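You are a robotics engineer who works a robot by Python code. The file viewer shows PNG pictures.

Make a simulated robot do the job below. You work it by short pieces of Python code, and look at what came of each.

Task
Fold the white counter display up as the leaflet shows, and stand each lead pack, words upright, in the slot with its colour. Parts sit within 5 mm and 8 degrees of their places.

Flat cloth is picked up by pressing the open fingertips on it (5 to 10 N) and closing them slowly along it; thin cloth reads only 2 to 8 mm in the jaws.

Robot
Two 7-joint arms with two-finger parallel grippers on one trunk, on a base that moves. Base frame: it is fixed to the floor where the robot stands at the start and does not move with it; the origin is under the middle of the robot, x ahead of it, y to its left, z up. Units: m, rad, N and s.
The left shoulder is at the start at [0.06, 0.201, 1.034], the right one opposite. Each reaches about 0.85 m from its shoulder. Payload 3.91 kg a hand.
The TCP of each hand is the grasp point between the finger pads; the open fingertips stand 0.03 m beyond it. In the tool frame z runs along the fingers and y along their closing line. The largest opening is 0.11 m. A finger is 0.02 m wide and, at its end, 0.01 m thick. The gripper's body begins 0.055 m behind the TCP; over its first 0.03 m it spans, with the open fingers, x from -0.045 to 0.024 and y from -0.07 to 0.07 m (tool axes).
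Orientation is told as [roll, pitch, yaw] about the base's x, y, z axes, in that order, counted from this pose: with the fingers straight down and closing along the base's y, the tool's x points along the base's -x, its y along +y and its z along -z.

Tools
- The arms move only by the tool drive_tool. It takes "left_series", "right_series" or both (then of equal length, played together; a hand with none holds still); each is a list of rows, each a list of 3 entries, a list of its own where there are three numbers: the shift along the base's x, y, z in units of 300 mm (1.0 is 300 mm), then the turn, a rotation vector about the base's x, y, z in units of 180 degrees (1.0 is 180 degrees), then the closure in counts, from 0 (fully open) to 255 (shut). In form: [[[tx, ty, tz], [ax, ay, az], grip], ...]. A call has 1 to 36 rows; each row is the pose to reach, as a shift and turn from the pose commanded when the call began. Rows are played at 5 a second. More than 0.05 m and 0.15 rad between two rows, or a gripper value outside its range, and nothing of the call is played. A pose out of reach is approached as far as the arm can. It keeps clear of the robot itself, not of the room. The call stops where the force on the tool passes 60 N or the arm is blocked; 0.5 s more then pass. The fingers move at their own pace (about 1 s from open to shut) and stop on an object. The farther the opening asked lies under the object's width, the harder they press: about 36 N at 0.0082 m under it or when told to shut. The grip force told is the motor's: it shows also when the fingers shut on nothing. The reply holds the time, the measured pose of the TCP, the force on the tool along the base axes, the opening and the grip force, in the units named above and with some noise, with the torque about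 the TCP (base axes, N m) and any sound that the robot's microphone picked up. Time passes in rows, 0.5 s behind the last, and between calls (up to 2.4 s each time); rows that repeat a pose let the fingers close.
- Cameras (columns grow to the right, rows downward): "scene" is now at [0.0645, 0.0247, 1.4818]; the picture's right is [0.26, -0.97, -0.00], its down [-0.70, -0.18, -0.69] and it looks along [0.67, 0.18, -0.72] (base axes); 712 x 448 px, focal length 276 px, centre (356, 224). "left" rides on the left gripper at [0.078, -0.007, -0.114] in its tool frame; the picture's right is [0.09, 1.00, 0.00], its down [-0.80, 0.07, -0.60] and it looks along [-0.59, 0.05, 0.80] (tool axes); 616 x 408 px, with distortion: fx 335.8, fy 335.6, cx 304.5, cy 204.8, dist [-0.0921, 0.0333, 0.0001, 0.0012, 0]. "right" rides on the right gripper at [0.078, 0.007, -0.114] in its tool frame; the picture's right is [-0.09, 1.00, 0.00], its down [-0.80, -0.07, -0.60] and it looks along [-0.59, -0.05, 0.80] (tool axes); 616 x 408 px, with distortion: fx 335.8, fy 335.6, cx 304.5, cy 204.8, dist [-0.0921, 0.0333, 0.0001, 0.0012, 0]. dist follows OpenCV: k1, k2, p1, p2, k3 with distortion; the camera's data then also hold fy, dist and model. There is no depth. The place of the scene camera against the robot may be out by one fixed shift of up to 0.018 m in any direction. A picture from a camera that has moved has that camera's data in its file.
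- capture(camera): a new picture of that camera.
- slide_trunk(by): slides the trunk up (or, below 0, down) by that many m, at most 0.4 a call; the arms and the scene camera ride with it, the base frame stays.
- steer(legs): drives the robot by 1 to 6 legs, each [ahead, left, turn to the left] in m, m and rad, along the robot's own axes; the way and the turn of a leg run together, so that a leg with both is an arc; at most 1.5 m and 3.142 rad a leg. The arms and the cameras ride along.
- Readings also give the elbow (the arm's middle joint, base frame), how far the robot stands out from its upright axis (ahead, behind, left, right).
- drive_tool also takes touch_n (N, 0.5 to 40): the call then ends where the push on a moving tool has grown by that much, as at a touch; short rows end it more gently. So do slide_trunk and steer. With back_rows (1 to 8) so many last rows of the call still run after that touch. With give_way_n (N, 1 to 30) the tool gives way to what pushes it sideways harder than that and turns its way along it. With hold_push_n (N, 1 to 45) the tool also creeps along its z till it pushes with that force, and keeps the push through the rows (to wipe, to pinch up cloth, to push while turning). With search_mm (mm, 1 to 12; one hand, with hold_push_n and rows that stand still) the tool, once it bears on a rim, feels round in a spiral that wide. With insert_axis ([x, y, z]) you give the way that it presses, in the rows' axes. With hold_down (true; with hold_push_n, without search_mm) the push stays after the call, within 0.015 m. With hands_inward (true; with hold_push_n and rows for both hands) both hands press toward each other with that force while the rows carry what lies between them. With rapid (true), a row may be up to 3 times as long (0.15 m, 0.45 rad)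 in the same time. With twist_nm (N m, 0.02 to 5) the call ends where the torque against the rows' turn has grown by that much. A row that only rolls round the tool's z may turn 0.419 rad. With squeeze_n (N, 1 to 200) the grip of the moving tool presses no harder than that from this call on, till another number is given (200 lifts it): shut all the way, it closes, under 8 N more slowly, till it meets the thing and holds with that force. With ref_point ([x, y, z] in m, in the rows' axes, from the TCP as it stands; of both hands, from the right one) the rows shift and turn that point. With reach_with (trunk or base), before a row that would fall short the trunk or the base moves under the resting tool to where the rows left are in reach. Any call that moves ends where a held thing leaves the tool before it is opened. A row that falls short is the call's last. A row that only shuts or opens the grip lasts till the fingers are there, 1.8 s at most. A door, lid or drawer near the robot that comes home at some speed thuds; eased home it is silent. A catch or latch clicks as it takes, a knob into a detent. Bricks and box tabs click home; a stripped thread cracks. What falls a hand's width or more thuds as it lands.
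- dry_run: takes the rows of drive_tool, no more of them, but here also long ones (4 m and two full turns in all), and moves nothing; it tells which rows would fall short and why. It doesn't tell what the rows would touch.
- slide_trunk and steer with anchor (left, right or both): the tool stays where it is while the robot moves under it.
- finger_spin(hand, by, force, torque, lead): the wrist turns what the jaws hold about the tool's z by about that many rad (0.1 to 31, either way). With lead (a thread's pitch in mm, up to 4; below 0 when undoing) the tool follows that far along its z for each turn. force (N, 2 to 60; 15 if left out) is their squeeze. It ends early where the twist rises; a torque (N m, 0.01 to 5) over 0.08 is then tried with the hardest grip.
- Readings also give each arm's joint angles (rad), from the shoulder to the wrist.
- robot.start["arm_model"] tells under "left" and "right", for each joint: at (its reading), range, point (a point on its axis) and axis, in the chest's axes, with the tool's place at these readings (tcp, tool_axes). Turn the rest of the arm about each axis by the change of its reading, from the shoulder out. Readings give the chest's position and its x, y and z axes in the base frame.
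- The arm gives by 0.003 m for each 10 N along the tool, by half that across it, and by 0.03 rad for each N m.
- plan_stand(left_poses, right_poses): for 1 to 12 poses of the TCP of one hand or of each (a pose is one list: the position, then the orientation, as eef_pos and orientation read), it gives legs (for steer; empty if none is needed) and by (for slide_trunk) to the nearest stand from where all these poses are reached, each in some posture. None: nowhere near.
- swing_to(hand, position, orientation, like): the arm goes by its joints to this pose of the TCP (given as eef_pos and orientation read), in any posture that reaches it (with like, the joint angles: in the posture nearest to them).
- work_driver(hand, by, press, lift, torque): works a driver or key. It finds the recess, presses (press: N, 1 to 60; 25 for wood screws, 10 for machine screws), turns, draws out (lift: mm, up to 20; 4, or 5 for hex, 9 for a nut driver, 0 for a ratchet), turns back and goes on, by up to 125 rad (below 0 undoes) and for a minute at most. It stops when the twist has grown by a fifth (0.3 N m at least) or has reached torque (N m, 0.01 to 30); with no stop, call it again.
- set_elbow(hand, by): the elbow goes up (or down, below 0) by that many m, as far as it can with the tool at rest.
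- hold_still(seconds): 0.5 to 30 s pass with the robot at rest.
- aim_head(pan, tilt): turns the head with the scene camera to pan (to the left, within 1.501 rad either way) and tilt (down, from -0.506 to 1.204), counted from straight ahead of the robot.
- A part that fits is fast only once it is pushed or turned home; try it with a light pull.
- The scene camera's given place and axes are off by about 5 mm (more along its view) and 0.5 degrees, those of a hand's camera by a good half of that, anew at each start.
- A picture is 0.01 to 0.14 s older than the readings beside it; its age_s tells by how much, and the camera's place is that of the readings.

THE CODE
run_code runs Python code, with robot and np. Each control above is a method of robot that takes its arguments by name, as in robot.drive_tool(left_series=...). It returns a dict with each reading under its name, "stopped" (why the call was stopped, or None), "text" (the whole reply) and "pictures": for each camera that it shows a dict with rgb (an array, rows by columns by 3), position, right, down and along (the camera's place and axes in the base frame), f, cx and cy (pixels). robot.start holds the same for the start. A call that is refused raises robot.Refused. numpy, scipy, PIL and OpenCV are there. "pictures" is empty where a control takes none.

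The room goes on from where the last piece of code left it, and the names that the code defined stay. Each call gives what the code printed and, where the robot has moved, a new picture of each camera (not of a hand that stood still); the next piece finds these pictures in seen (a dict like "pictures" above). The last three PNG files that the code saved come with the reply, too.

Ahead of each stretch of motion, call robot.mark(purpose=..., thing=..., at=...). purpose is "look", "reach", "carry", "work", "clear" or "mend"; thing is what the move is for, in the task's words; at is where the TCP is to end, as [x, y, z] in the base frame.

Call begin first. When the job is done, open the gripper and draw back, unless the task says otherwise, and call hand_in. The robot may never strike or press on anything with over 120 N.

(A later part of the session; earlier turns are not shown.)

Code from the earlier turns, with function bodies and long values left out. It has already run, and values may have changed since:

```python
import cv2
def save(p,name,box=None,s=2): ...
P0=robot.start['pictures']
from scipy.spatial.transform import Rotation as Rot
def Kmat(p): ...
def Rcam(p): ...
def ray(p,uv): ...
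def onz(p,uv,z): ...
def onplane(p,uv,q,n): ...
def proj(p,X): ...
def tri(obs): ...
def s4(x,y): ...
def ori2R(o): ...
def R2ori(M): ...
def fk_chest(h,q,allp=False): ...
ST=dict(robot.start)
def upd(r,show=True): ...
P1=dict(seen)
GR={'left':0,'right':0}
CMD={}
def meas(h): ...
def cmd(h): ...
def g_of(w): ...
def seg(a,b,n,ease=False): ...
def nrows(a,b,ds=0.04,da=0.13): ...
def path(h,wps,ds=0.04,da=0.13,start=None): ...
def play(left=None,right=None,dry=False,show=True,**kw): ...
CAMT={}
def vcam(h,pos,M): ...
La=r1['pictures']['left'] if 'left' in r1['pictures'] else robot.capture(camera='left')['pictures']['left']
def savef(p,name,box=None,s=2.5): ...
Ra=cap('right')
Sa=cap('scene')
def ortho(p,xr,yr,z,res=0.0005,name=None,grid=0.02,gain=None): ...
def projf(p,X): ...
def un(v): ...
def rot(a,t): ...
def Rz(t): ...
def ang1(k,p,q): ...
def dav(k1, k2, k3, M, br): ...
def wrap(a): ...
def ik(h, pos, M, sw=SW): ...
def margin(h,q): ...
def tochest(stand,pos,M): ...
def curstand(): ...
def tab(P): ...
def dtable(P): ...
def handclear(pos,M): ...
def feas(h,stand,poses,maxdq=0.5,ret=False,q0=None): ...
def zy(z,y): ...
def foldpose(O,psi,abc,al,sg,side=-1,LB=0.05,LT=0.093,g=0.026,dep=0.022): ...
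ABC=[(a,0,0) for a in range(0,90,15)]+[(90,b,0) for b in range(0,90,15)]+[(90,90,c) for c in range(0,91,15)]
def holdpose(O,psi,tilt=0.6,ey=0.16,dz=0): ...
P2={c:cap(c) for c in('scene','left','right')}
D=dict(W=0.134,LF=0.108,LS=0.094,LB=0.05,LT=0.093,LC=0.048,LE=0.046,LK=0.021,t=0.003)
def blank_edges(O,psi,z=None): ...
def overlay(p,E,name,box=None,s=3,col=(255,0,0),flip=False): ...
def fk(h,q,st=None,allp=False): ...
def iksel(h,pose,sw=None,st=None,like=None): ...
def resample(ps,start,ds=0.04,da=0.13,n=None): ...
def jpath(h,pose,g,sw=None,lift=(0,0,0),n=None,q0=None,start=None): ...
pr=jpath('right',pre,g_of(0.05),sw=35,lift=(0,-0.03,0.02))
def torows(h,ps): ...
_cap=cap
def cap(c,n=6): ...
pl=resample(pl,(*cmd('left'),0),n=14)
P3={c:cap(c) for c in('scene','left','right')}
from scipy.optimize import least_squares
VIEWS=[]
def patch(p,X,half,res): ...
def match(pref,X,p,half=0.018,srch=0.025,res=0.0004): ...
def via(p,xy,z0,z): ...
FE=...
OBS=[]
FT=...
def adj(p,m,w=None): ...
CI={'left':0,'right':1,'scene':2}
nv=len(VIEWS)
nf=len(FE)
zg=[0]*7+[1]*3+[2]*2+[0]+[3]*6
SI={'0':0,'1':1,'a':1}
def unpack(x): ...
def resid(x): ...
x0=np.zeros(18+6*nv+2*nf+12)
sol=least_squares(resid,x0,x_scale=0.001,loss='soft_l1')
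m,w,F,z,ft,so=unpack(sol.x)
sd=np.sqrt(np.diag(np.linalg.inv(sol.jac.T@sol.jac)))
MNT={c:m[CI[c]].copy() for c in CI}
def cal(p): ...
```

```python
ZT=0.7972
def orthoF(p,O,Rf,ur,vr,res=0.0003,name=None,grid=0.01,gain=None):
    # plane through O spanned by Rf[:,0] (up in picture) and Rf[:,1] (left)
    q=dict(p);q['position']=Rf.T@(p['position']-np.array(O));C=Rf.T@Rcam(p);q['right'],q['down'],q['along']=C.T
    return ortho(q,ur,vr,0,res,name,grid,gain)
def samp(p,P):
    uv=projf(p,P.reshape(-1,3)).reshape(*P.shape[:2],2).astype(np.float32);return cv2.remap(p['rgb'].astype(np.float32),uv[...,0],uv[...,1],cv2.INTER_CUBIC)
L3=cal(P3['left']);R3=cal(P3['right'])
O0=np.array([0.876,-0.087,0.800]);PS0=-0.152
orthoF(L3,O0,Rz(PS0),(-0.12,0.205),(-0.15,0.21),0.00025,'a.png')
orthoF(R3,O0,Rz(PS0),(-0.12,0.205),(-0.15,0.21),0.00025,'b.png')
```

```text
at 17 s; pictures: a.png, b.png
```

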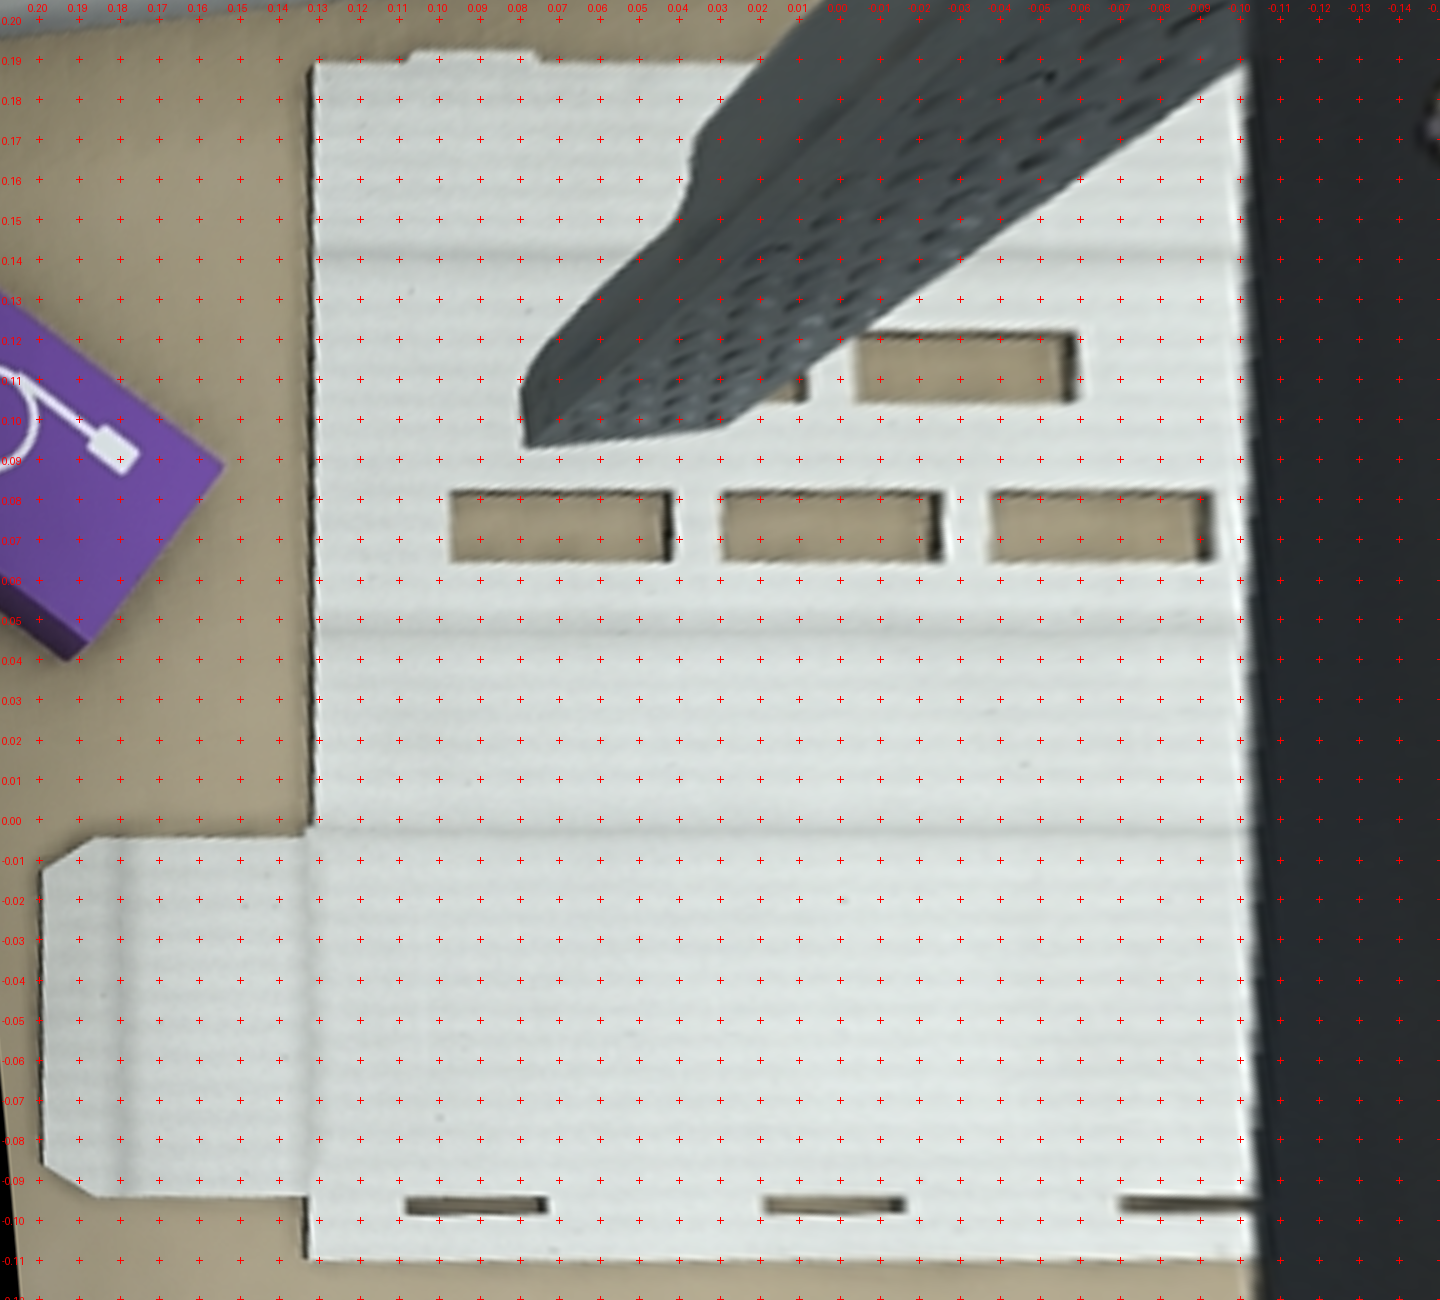

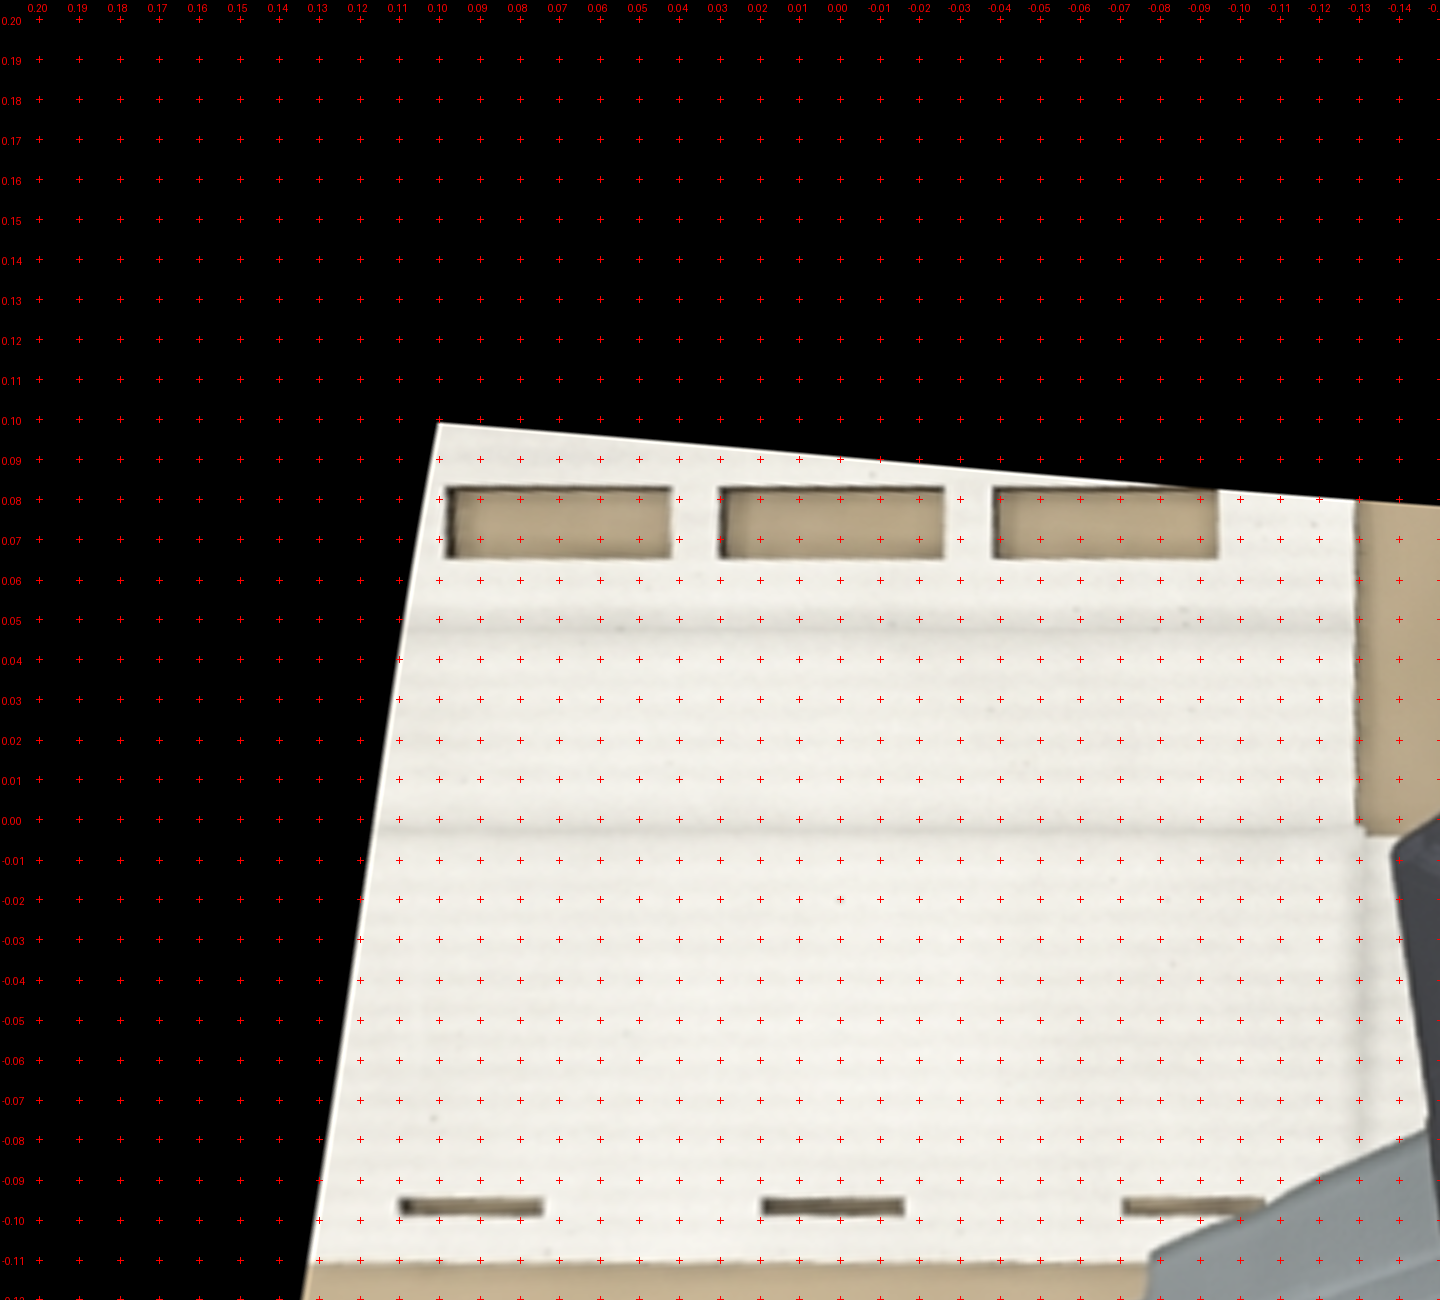

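```python
D.update(W=0.130,LF=0.1083,LS=0.0944,LB=0.050,LT=0.094,LC=0.0472,LE=0.0475,LK=0.020,t=0.0028)
OA=(O0+Rz(PS0)@[-0.002,0.0015,0])[:2];print(OA)
hp=holdpose(OA,PS0,dz=0.008)
pl=resample(path('left',[(hp[0],hp[1],g_of(0.06))]),(*cmd('left'),0),n=len(pr)-14)
play(left=pl,right=pr[14:],show=False)
hp2=holdpose(OA,PS0,dz=-0.006)
r=play(left=path('left',[(hp2[0],hp2[1],None,0.002)]),touch_n=3)
def lowtip(h):
    p,M=meas(h);w=ST[h+'_opening']/2
    return np.array([p+M@[x,y,0.03] for x in(-.0095,.0095) for y in(-w,w)])
print(lowtip('left'))
P4={c:cap(c) for c in('scene','left','right')}
```

```text
[ 0.8743 -0.0852]
  > left joints allow a turn about the tool's z of: [1.396, -5.061]
  > right joints allow a turn about the tool's z of: [0.524, -5.411]
!! left off by 0.0083 0.003
t 22.5 stopped: stopped in row 6 (left hand): the force on the tool changed by as much as was asked; the commanded pose now lies on the row's line, as far along as the tool got base [0.2039, -0.1012, -0.049] chest [0.2064, -0.0993, 1.0035]
  left [0.8546 0.0886 0.8328] [ 0.002 -0.601 -1.722] F [0.7, 0.1, 0.9] open 0.0593 0.7 q [0.344, 1.159, 0.393, 0.754, -0.122, 1.36, -1.794]
  right [ 0.8724 -0.3715  0.8326] [-1.576  0.005  2.543] F [-0.4, 0.3, 0.6] open 0.0499 0.0 q [0.487, 1.271, 0.038, 0.937, 1.363, 1.297, 2.349]
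  > left joints allow a turn about the tool's z of: [1.396, -5.061]
  > stopped in row 6 (left hand): the force on the tool changed by as much as was asked; the commanded pose now lies on the row's line, as far along as the tool got
[[0.8216 0.0685 0.8134]
 [0.8802 0.0596 0.8135]
 [0.824  0.084  0.8026]
 [0.8826 0.0751 0.8027]]
at 22 s; pictures: scene, right, left
```

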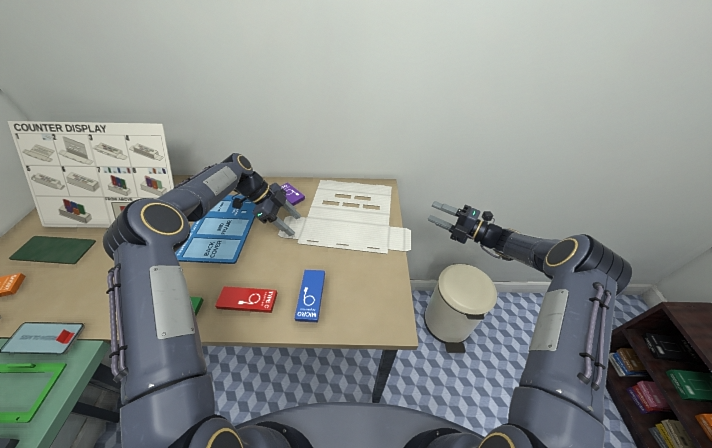

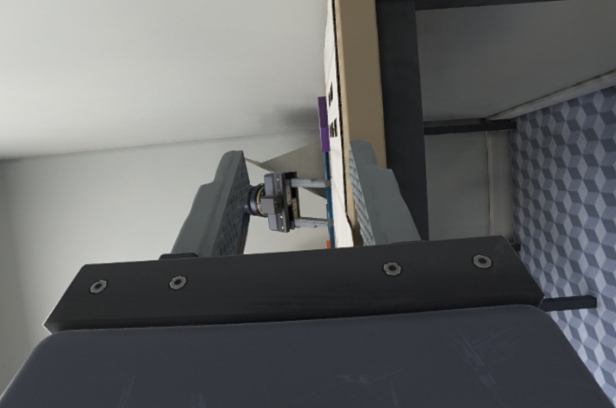

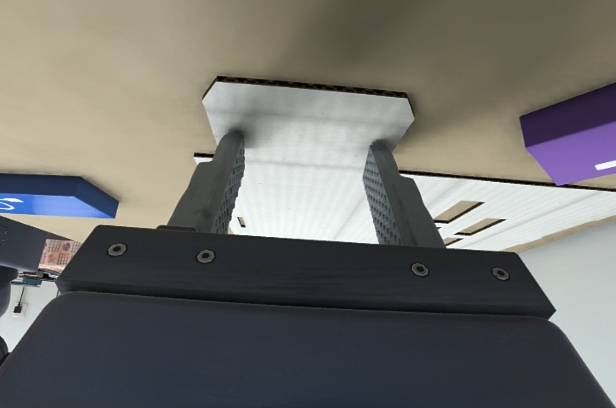

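```python
print('edge',[onz(cal(P2['right']),uv,0.798) for uv in[(281,3),(304,200)]],onz(R3,(600,274),0.798))
O1,PS1=np.array([0.795,-0.135]),-0.3
p0,M0=meas('left');loc=Rz(PS0).T@(p0-[*OA,0])
ps=[]
for t in np.linspace(0,1,13)[1:]:
    t=t*t*(3-2*t);a=PS0+(PS1-PS0)*t;ps.append((np.r_[OA+(O1-OA)*t,0]+Rz(a)@loc-[0,0,0.0018],Rz(a-PS0)@M0,GR['left']))
ps=[(p0-[0,0,0.0018],M0,GR['left'])]+ps
robot.mark(purpose='work',thing='white counter display',at=ps[-1][0].tolist())
r=play(left=ps,hold_push_n=7,insert_axis=[0,0,-1])
print(lowtip('left'))
P5={c:cap(c) for c in('scene','left','right')}
```

```text
edge [array([ 0.503 , -0.2475,  0.798 ]), array([ 0.748 , -0.2584,  0.798 ])] [ 0.9179 -0.2608  0.798 ]
t 25.4 stopped: None base [0.2039, -0.1013, -0.049] chest [0.2061, -0.0994, 1.0035]
  left [0.8007 0.0402 0.8334] [ 0.004 -0.603 -1.864] F [1.9, 1.9, 5.5] open 0.0594 0.1 q [0.328, 1.054, 0.414, 1.052, -0.141, 1.237, -1.822]
  right [ 0.8723 -0.3716  0.8327] [-1.576  0.005  2.543] F [-0.3, -0.5, -0.9] open 0.0499 0.1 q [0.487, 1.272, 0.038, 0.935, 1.363, 1.297, 2.351]
  > left joints allow a turn about the tool's z of: [1.396, -5.236]
[[0.7652 0.0249 0.814 ]
 [0.8221 0.0079 0.8142]
 [0.7697 0.0399 0.8032]
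 [0.8266 0.0228 0.8034]]
at 25 s; pictures: scene, left
```

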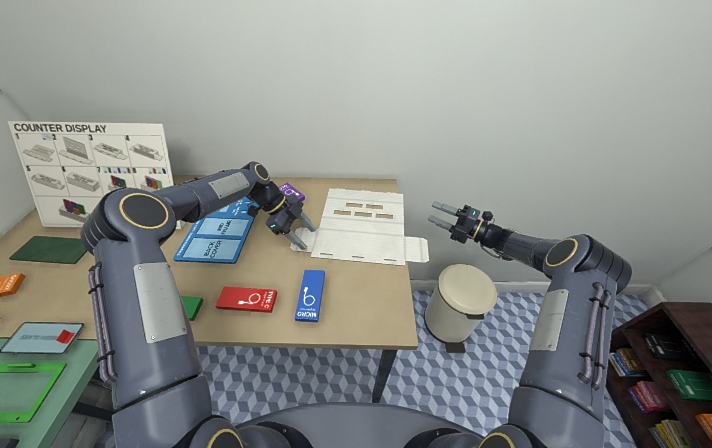

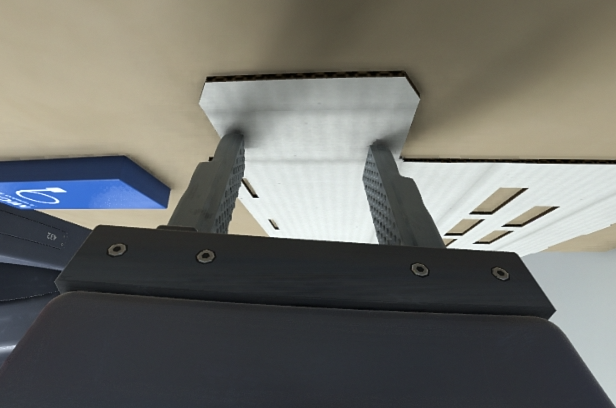

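```python
print(r['left_torque'])
def slot_edges(O,psi,z):
    E=[]
    for x,ys in((0.0755,(-.068,0,.068)),(0.115,(-.034,.034))):
        for y in ys:
            p=[(x-.009,y-.028,0),(x-.009,y+.028,0),(x+.009,y+.028,0),(x+.009,y-.028,0)];E+=list(zip(p,p[1:]+p[:1]))
    return np.array(E)@Rz(psi).T+[O[0],O[1],z]
L5,S5,R5=cal(P5['left']),cal(P5['scene']),cal(P5['right'])
ortho(S5,(0.68,1.06),(-0.36,0.1),0.801,0.0004,'a.png')
ortho(L5,(0.68,1.06),(-0.36,0.1),0.801,0.0004,'b.png')
save(R5,'c.png',(220,0,440,260),5)
```

```text
[0.03, 0.02, 0.02]
at 25 s; pictures: a.png, b.png, c.png
```

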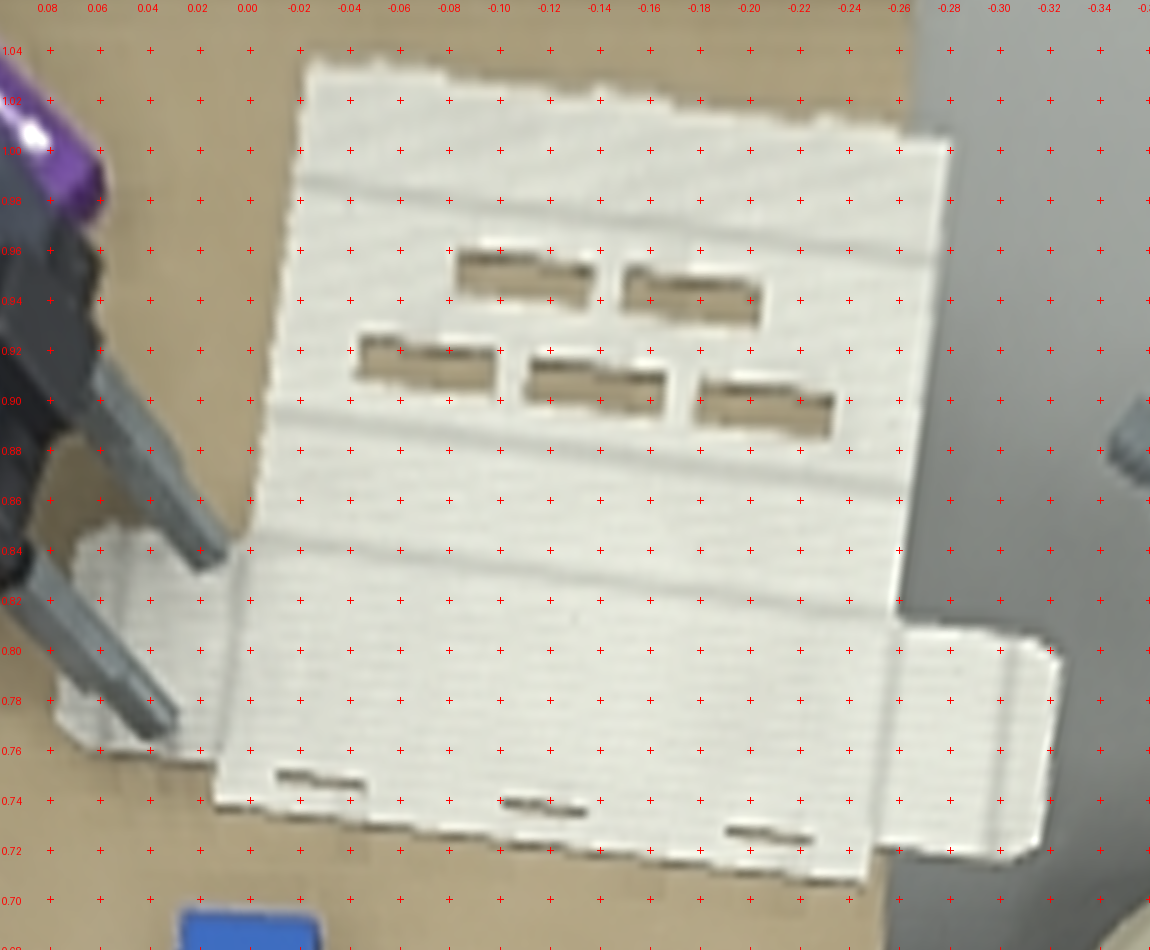

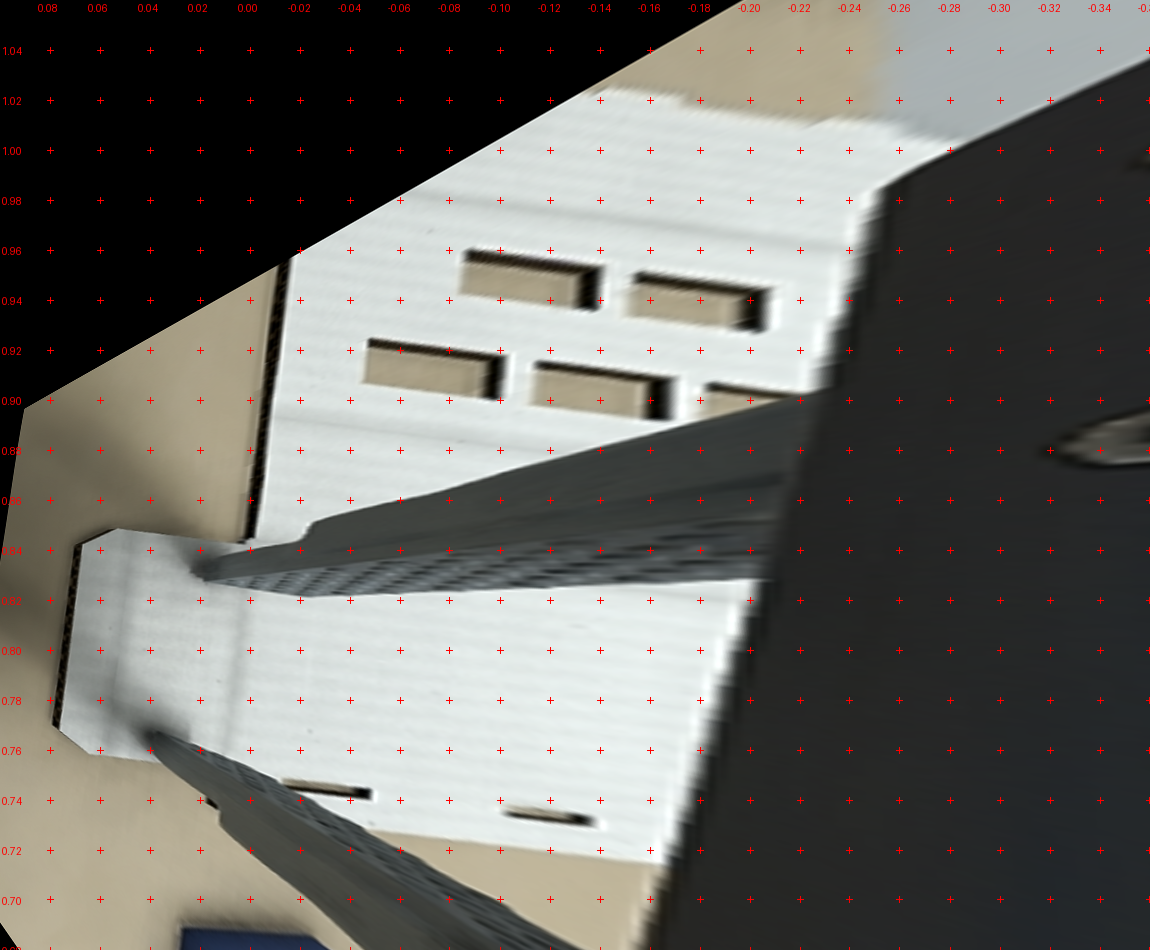

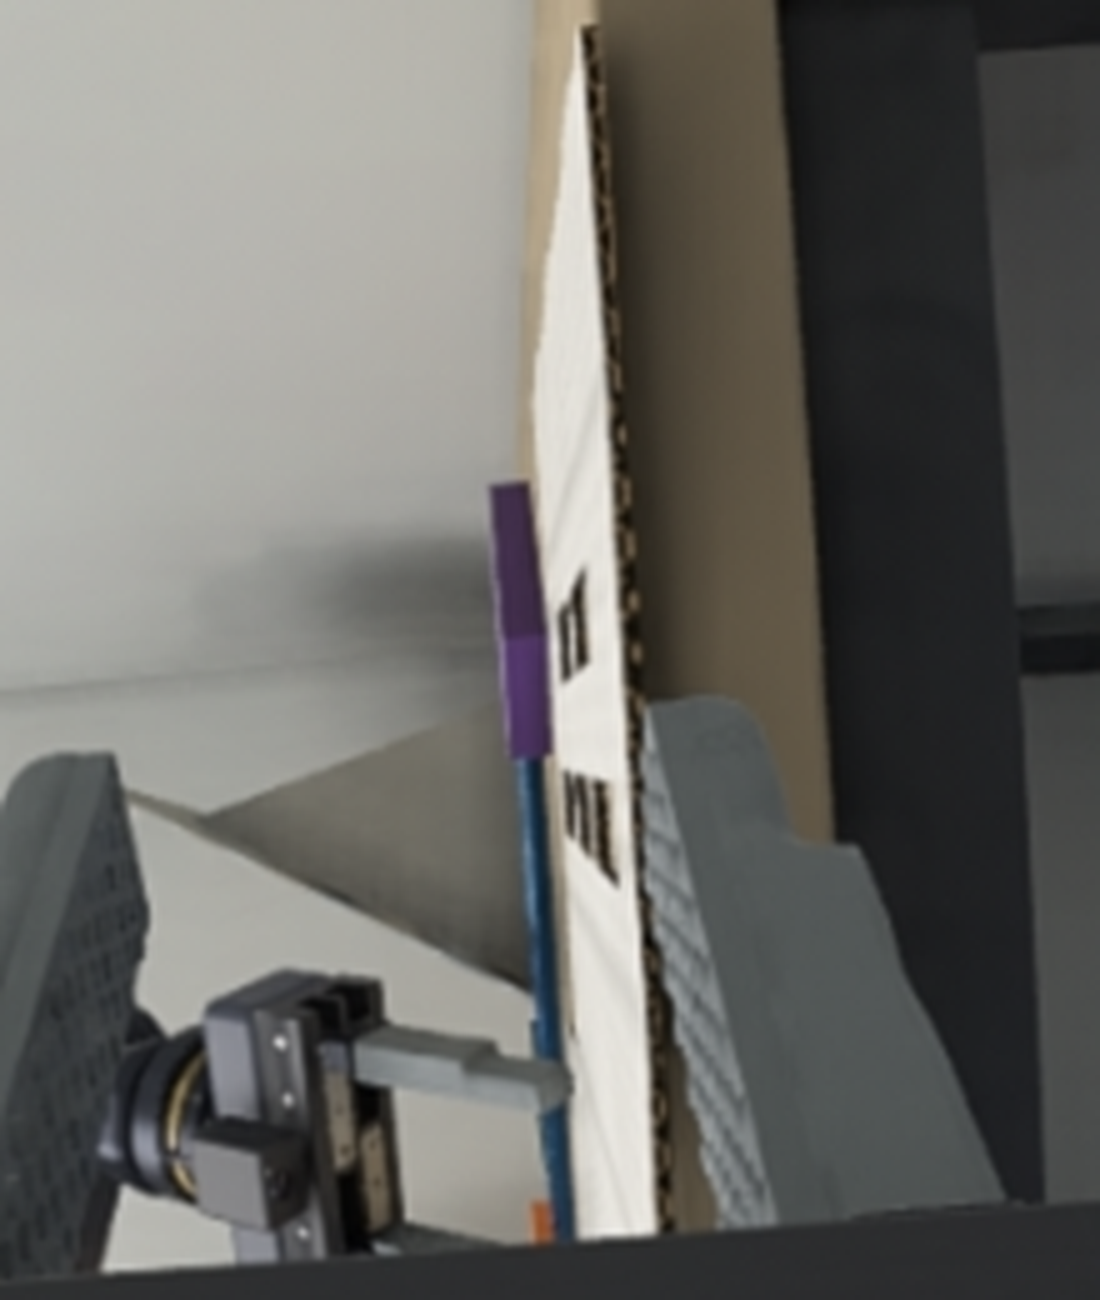

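```python
CMD.pop('left',None)
p0,M0=meas('left');c=lowtip('left')[2:].mean(0)
ps=[(p0-[0,0,0.0015],M0,GR['left']),(p0-[0,0,0.003],M0,GR['left']),(p0-[0,0,0.003],M0,GR['left'])]
for t in np.linspace(0,1,8)[1:]:
    t=t*t*(3-2*t);ps.append((c+Rz(-0.21*t)@(p0-c)-[0,0,0.003],Rz(-0.21*t)@M0,GR['left']))
robot.mark(purpose='work',thing='white counter display',at=ps[-1][0].tolist())
r=play(left=ps,hold_push_n=20,insert_axis=[0,0,-1],hold_down=True)
print(lowtip('left'),r['left_torque'])
P6={c:cap(c) for c in('scene','left','right')}
L6,S6,R6=cal(P6['left']),cal(P6['scene']),cal(P6['right'])
ortho(S6,(0.62,1.06),(-0.36,0.1),0.801,0.0004,'a.png')
ortho(L6,(0.62,1.06),(-0.36,0.1),0.802,0.0004,'b.png')
```

```text
t 27.8 stopped: None base [0.2039, -0.1013, -0.049] chest [0.2045, -0.0995, 1.0043]
  left [0.8036 0.0382 0.8331] [ 0.005 -0.617 -2.069] F [-1.6, -2.7, 20.6] open 0.0594 0.0 q [0.288, 1.14, 0.428, 0.892, -0.187, 1.421, -1.969]
  right [ 0.8719 -0.3721  0.8329] [-1.576  0.005  2.543] F [0.6, -0.1, -0.5] open 0.0499 0.0 q [0.485, 1.274, 0.038, 0.932, 1.363, 1.297, 2.353]
  > left_still pressing with: 20
  > left joints allow a turn about the tool's z of: [1.222, -5.411]
[[0.7656 0.0302 0.814 ]
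 [0.8179 0.002  0.8142]
 [0.773  0.0438 0.803 ]
 [0.8253 0.0156 0.8033]] [-0.06, 0.38, 0.38]
at 28 s; pictures: scene, left, a.png, b.png
```

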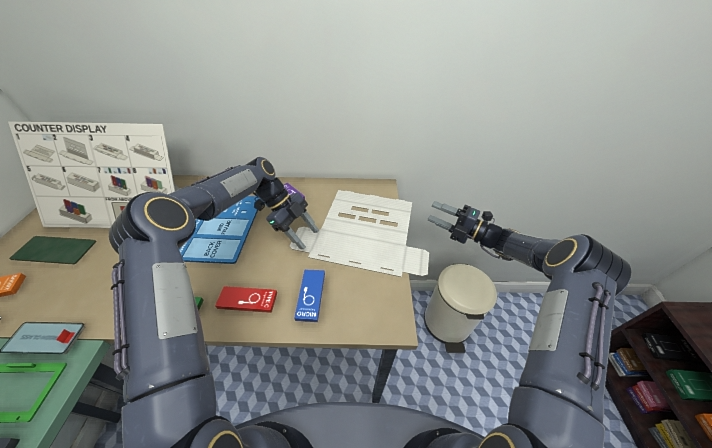

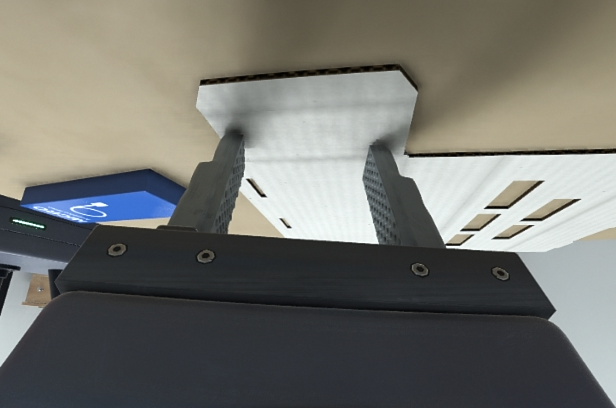

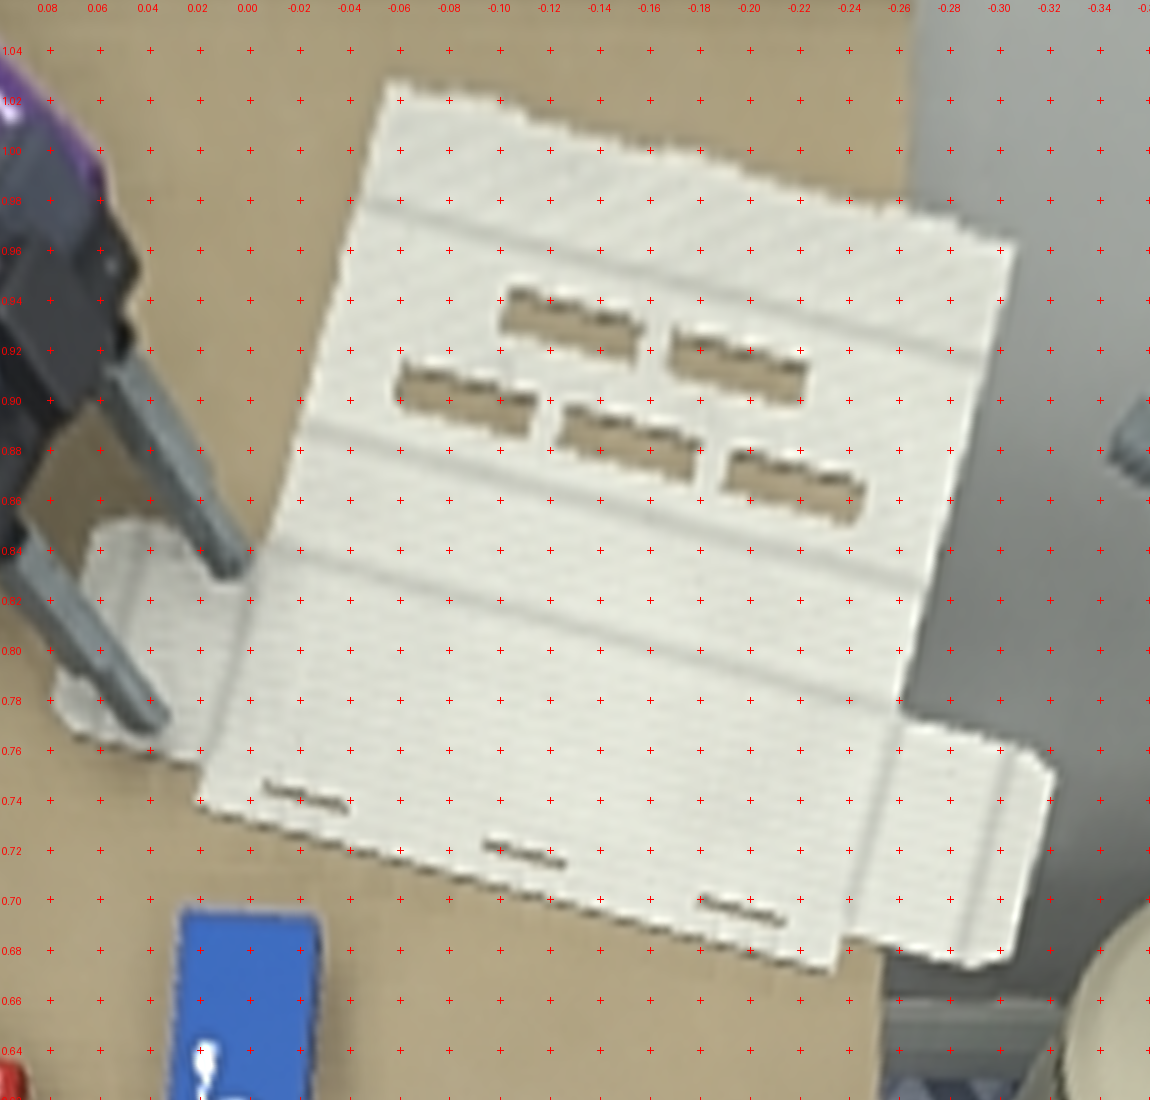

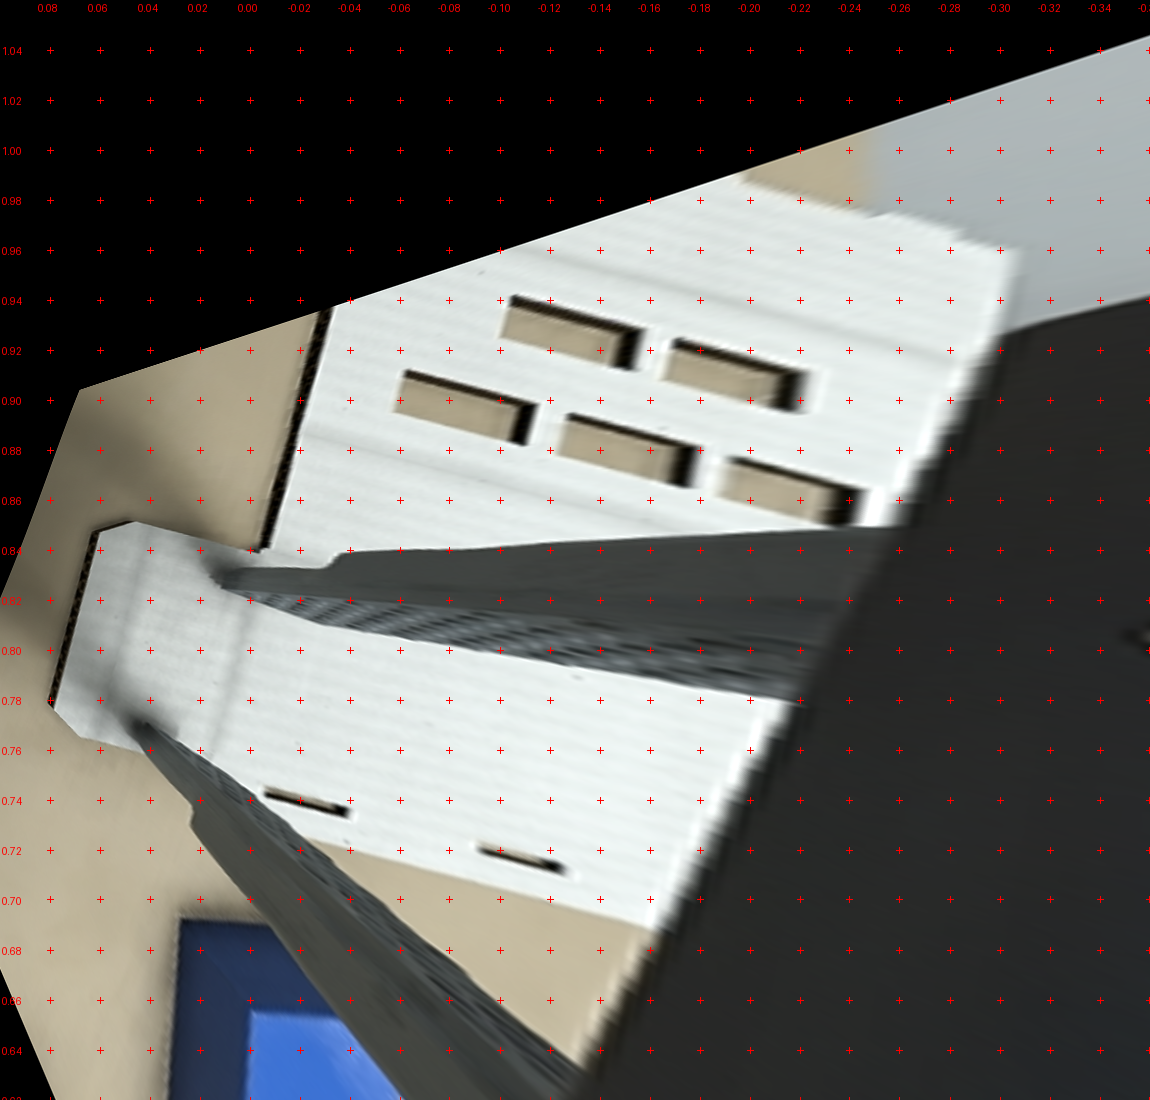

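```python
from scipy.ndimage import map_coordinates,gaussian_filter
def rect(x0,x1,y0,y1,hole=False):
    p=[(x0,y0),(x1,y0),(x1,y1),(x0,y1)];p=p[::-1] if hole else p
    return list(zip(p,p[1:]+p[:1]))
def flat_model():
    E=[((0,-.13),(.1912,-.13)),((.1912,.13),(0,.13)),((-.1083,.1305),(-.1083,-.1305)),((.1912,-.07),(.1912,-.02)),((.1912,.02),(.1912,.07)),
       ((-.002,.135),(-.002,.18)),((-.012,.1975),(-.083,.1975)),((-.092,.18),(-.092,.135)),((-.002,-.18),(-.002,-.135)),((-.092,-.135),(-.092,-.18))]
    for x,ys in((0.0755,(-.068,0,.068)),(0.115,(-.034,.034))):
        for y in ys: E+=rect(x-.009,x+.009,y-.028,y+.028,True)
    for y in(-.0905,0,.0905): E+=rect(-.0967,-.0921,y-.018,y+.018,True)[1::2]
    E=np.array(E);return np.concatenate([E,np.zeros((len(E),2,1))],-1)
def edgepts(E,step=0.005):
    P=[];T=[]
    for a,b in E:
        n=max(1,int(np.linalg.norm(b-a)/step))
        for t in(np.arange(n)+1)/(n+1): P.append(a+(b-a)*t);T.append(un(b-a))
    return np.array(P),np.array(T)
def find_edges(p,P,T,N,rng=4,chan=None,minin=150,ming=12):
    # N: 3D direction to the outside; finds the drop in chan going outward
    g=gaussian_filter((p['rgb'][...,2] if chan is None else chan(p['rgb'].astype(float))).astype(float),0.5);uv=projf(p,P);t=un(projf(p,P+T*1e-4)-uv);n=np.c_[t[:,1],-t[:,0]]
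    n*=np.sign(((projf(p,P+N*1e-4)-uv)*n).sum(1))[:,None];s=np.arange(-rng-1.5,rng+1.51,0.25);Q=uv[:,None]+n[:,None]*s[None,:,None]
    V=map_coordinates(g,[Q[...,1],Q[...,0]],order=1,mode='nearest');G=V[:,:-4]-V[:,4:];i=G[:,4:-4].argmax(1)+4;k=np.arange(len(P))
    w=np.clip(np.stack([G[k,i+j] for j in range(-4,5)],1)-0.5*G[k,i][:,None],0,None);off=s[i+2]+(w@np.arange(-4,5))/(w.sum(1)+1e-9)*0.25
    H,W=g.shape;ok=(G[k,i]>ming)&(V[k,i-4]>minin)&(uv[:,0]>4)&(uv[:,0]<W-4)&(uv[:,1]>4)&(uv[:,1]<H-4)
    return uv+n*off[:,None],n,ok
FP,FTn=edgepts(flat_model());FN=np.cross(FTn,[0,0,1])
def fit_flat(pics,x,fixz=False):
    x=np.array(x,float);z0=x[2]
    for rng in(4,2.5,1.5):
        Rr=Rz(x[3]);ob=[(p,*find_edges(p,FP@Rr.T+x[:3],FTn@Rr.T,FN@Rr.T,rng if p['cam']!='scene' else min(rng,2))) for p in pics]
        f=lambda x:np.concatenate([((projf(p,FP[ok]@Rz(x[3]).T+x[:3])-uv[ok])*n[ok]).sum(1) for p,uv,n,ok in ob]+[[(x[2]-z0)*(1e6 if fixz else 1)]])
        s=least_squares(f,x,loss='cauchy',f_scale=0.4,x_scale=0.001);x=s.x
    return x,round(float(np.median(np.abs(s.fun))),2),len(s.fun)
x6=[0.808,-0.133,0.802,-0.25]
print('L3',fit_flat([L3],[*OA,0.8,PS0]),'R3',fit_flat([R3],[*OA,0.8,PS0]),'LR3',fit_flat([L3,R3],[*OA,0.8,PS0]),'S3',fit_flat([cal(P3['scene'])],[*OA,0.801,PS0],True))
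print('L',fit_flat([L6],x6));print('S',fit_flat([S6],[0.808,-0.133,0.801,-0.25],True));print('LS',fit_flat([L6,S6],x6));print('RS',fit_flat([R6,S6],x6));print('all',fit_flat([L6,S6,R6],x6))
x6=fit_flat([L6,S6,R6],x6)[0]
overlay(R6,flat_model()@Rz(x6[3]).T+x6[:3],'a.png',(220,0,440,260),5);overlay(L6,flat_model()@Rz(x6[3]).T+x6[:3],'b.png',(180,40,616,260),3.5)
```

```text
L3 (array([ 0.8745, -0.0852,  0.7999, -0.1509]), 0.15, 286) R3 (array([ 0.8741, -0.0856,  0.802 , -0.1524]), 0.14, 175) LR3 (array([ 0.8744, -0.085 ,  0.8004, -0.1512]), 0.24, 460) S3 (array([ 0.8752, -0.0873,  0.801 , -0.1524]), 0.14, 377)
L (array([ 0.8072, -0.1341,  0.8015, -0.2566]), 0.14, 267)
S (array([ 0.8098, -0.1325,  0.801 , -0.2563]), 0.12, 361)
LS (array([ 0.8076, -0.1336,  0.8016, -0.2517]), 0.31, 624)
RS (array([ 0.8082, -0.1324,  0.8036, -0.257 ]), 0.23, 578)
all (array([ 0.8074, -0.1331,  0.802 , -0.2514]), 0.43, 815)
at 28 s; pictures: a.png, b.png
```

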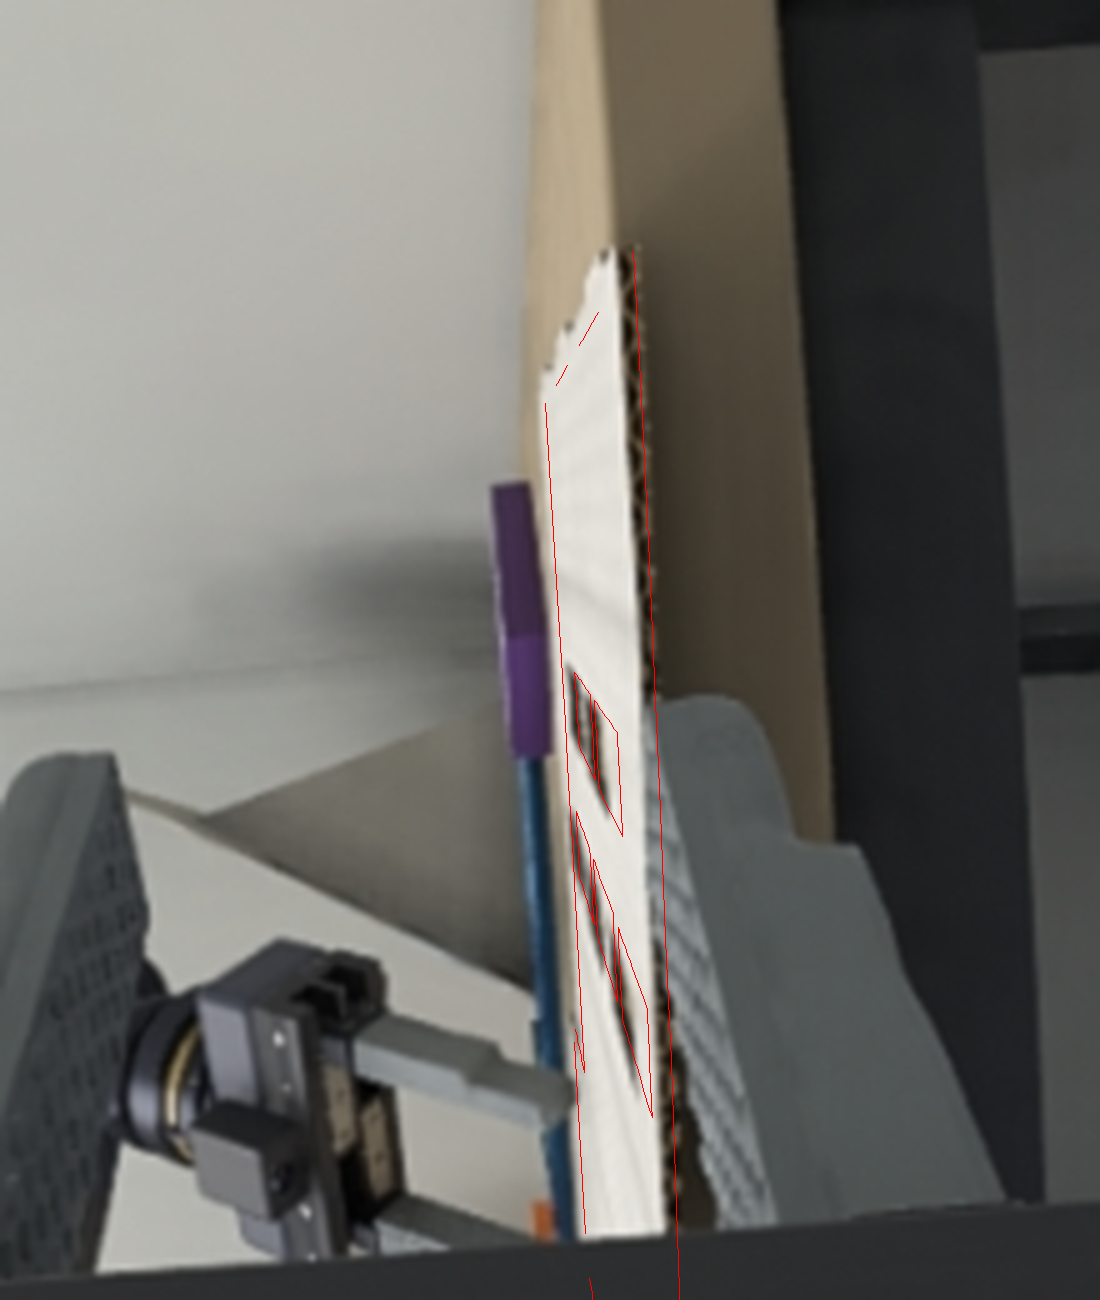

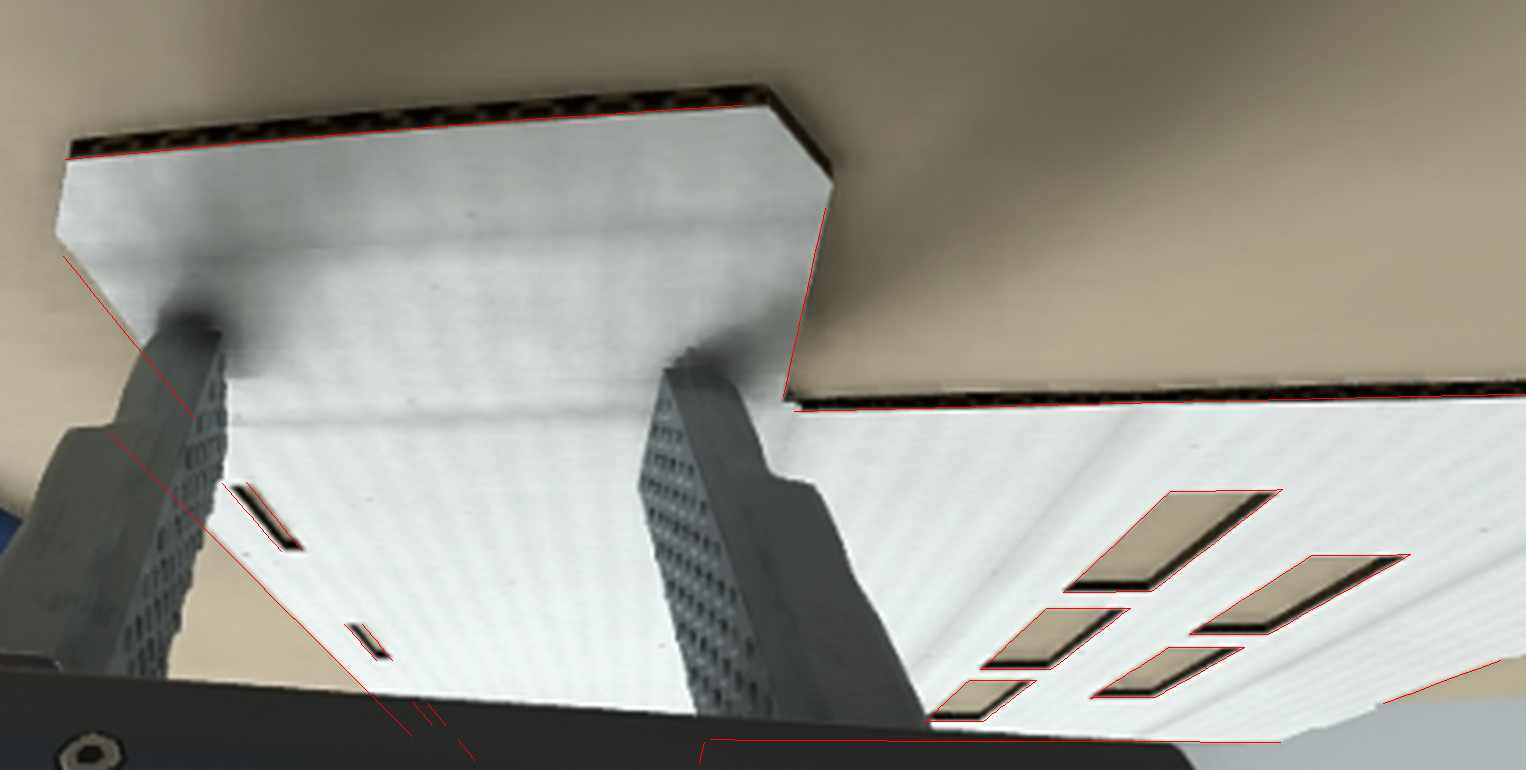

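```python
ZT=0.7995;TC=np.array([0.503,-0.249])
F=dict(O=np.array([0.808,-0.133,0.8022]),psi=-0.2565,LB=0.050,LT=0.094,g=0.028,dep=0.023,al=0.3)
def fpose(abc,dx=0,dz=0,out=0):
    a,b,c=np.radians(abc);d=lambda f:np.array([np.cos(f),0,np.sin(f)]);f=a+b+c
    tip=F['LB']*d(a)+F['LT']*d(a+b)+F['g']*d(f)+[dx,-(0.13-F['dep']),dz]
    z=np.cos(F['al'])*np.array([0,1,0])+np.sin(F['al'])*d(f);M=zy(z,-d(f+np.pi/2))
    return F['O']+Rz(F['psi'])@(tip-(0.03+out)*z),Rz(F['psi'])@M
ps=[fpose(v) for v in ABC];s,Q=feas('right',curstand(),ps,ret=True);print(s,Q[0].round(2),[round(float(handclear(*p)),3) for p in ps])
pre=fpose((0,0,0),out=0.036)
play(right=path('right',[(*pre,g_of(0.03))])+[(*p,255) for p in ps],dry=True)
pL,ML=meas('left');print((pL+np.array([[-.045,.07,-.055],[-.045,-.07,-.055],[-.045,.07,-.125]])@ML.T-F['O'])@Rz(F['psi']))
```

```text
0.46032501522513125 [ 0.3   1.56 -0.2   0.5   1.58  1.32  2.54  8.  ] [0.069, 0.071, 0.074, 0.078, 0.092, 0.108, 0.111, 0.091, 0.069, 0.049, 0.033, 0.03, 0.034, 0.037, 0.042, 0.047, 0.05, 0.051, 0.039]
every row is in reach
[[ 0.0189  0.1433  0.1021]
 [-0.1171  0.1764  0.1015]
 [ 0.0282  0.1827  0.1592]]
at 28 s; pictures: scene
```

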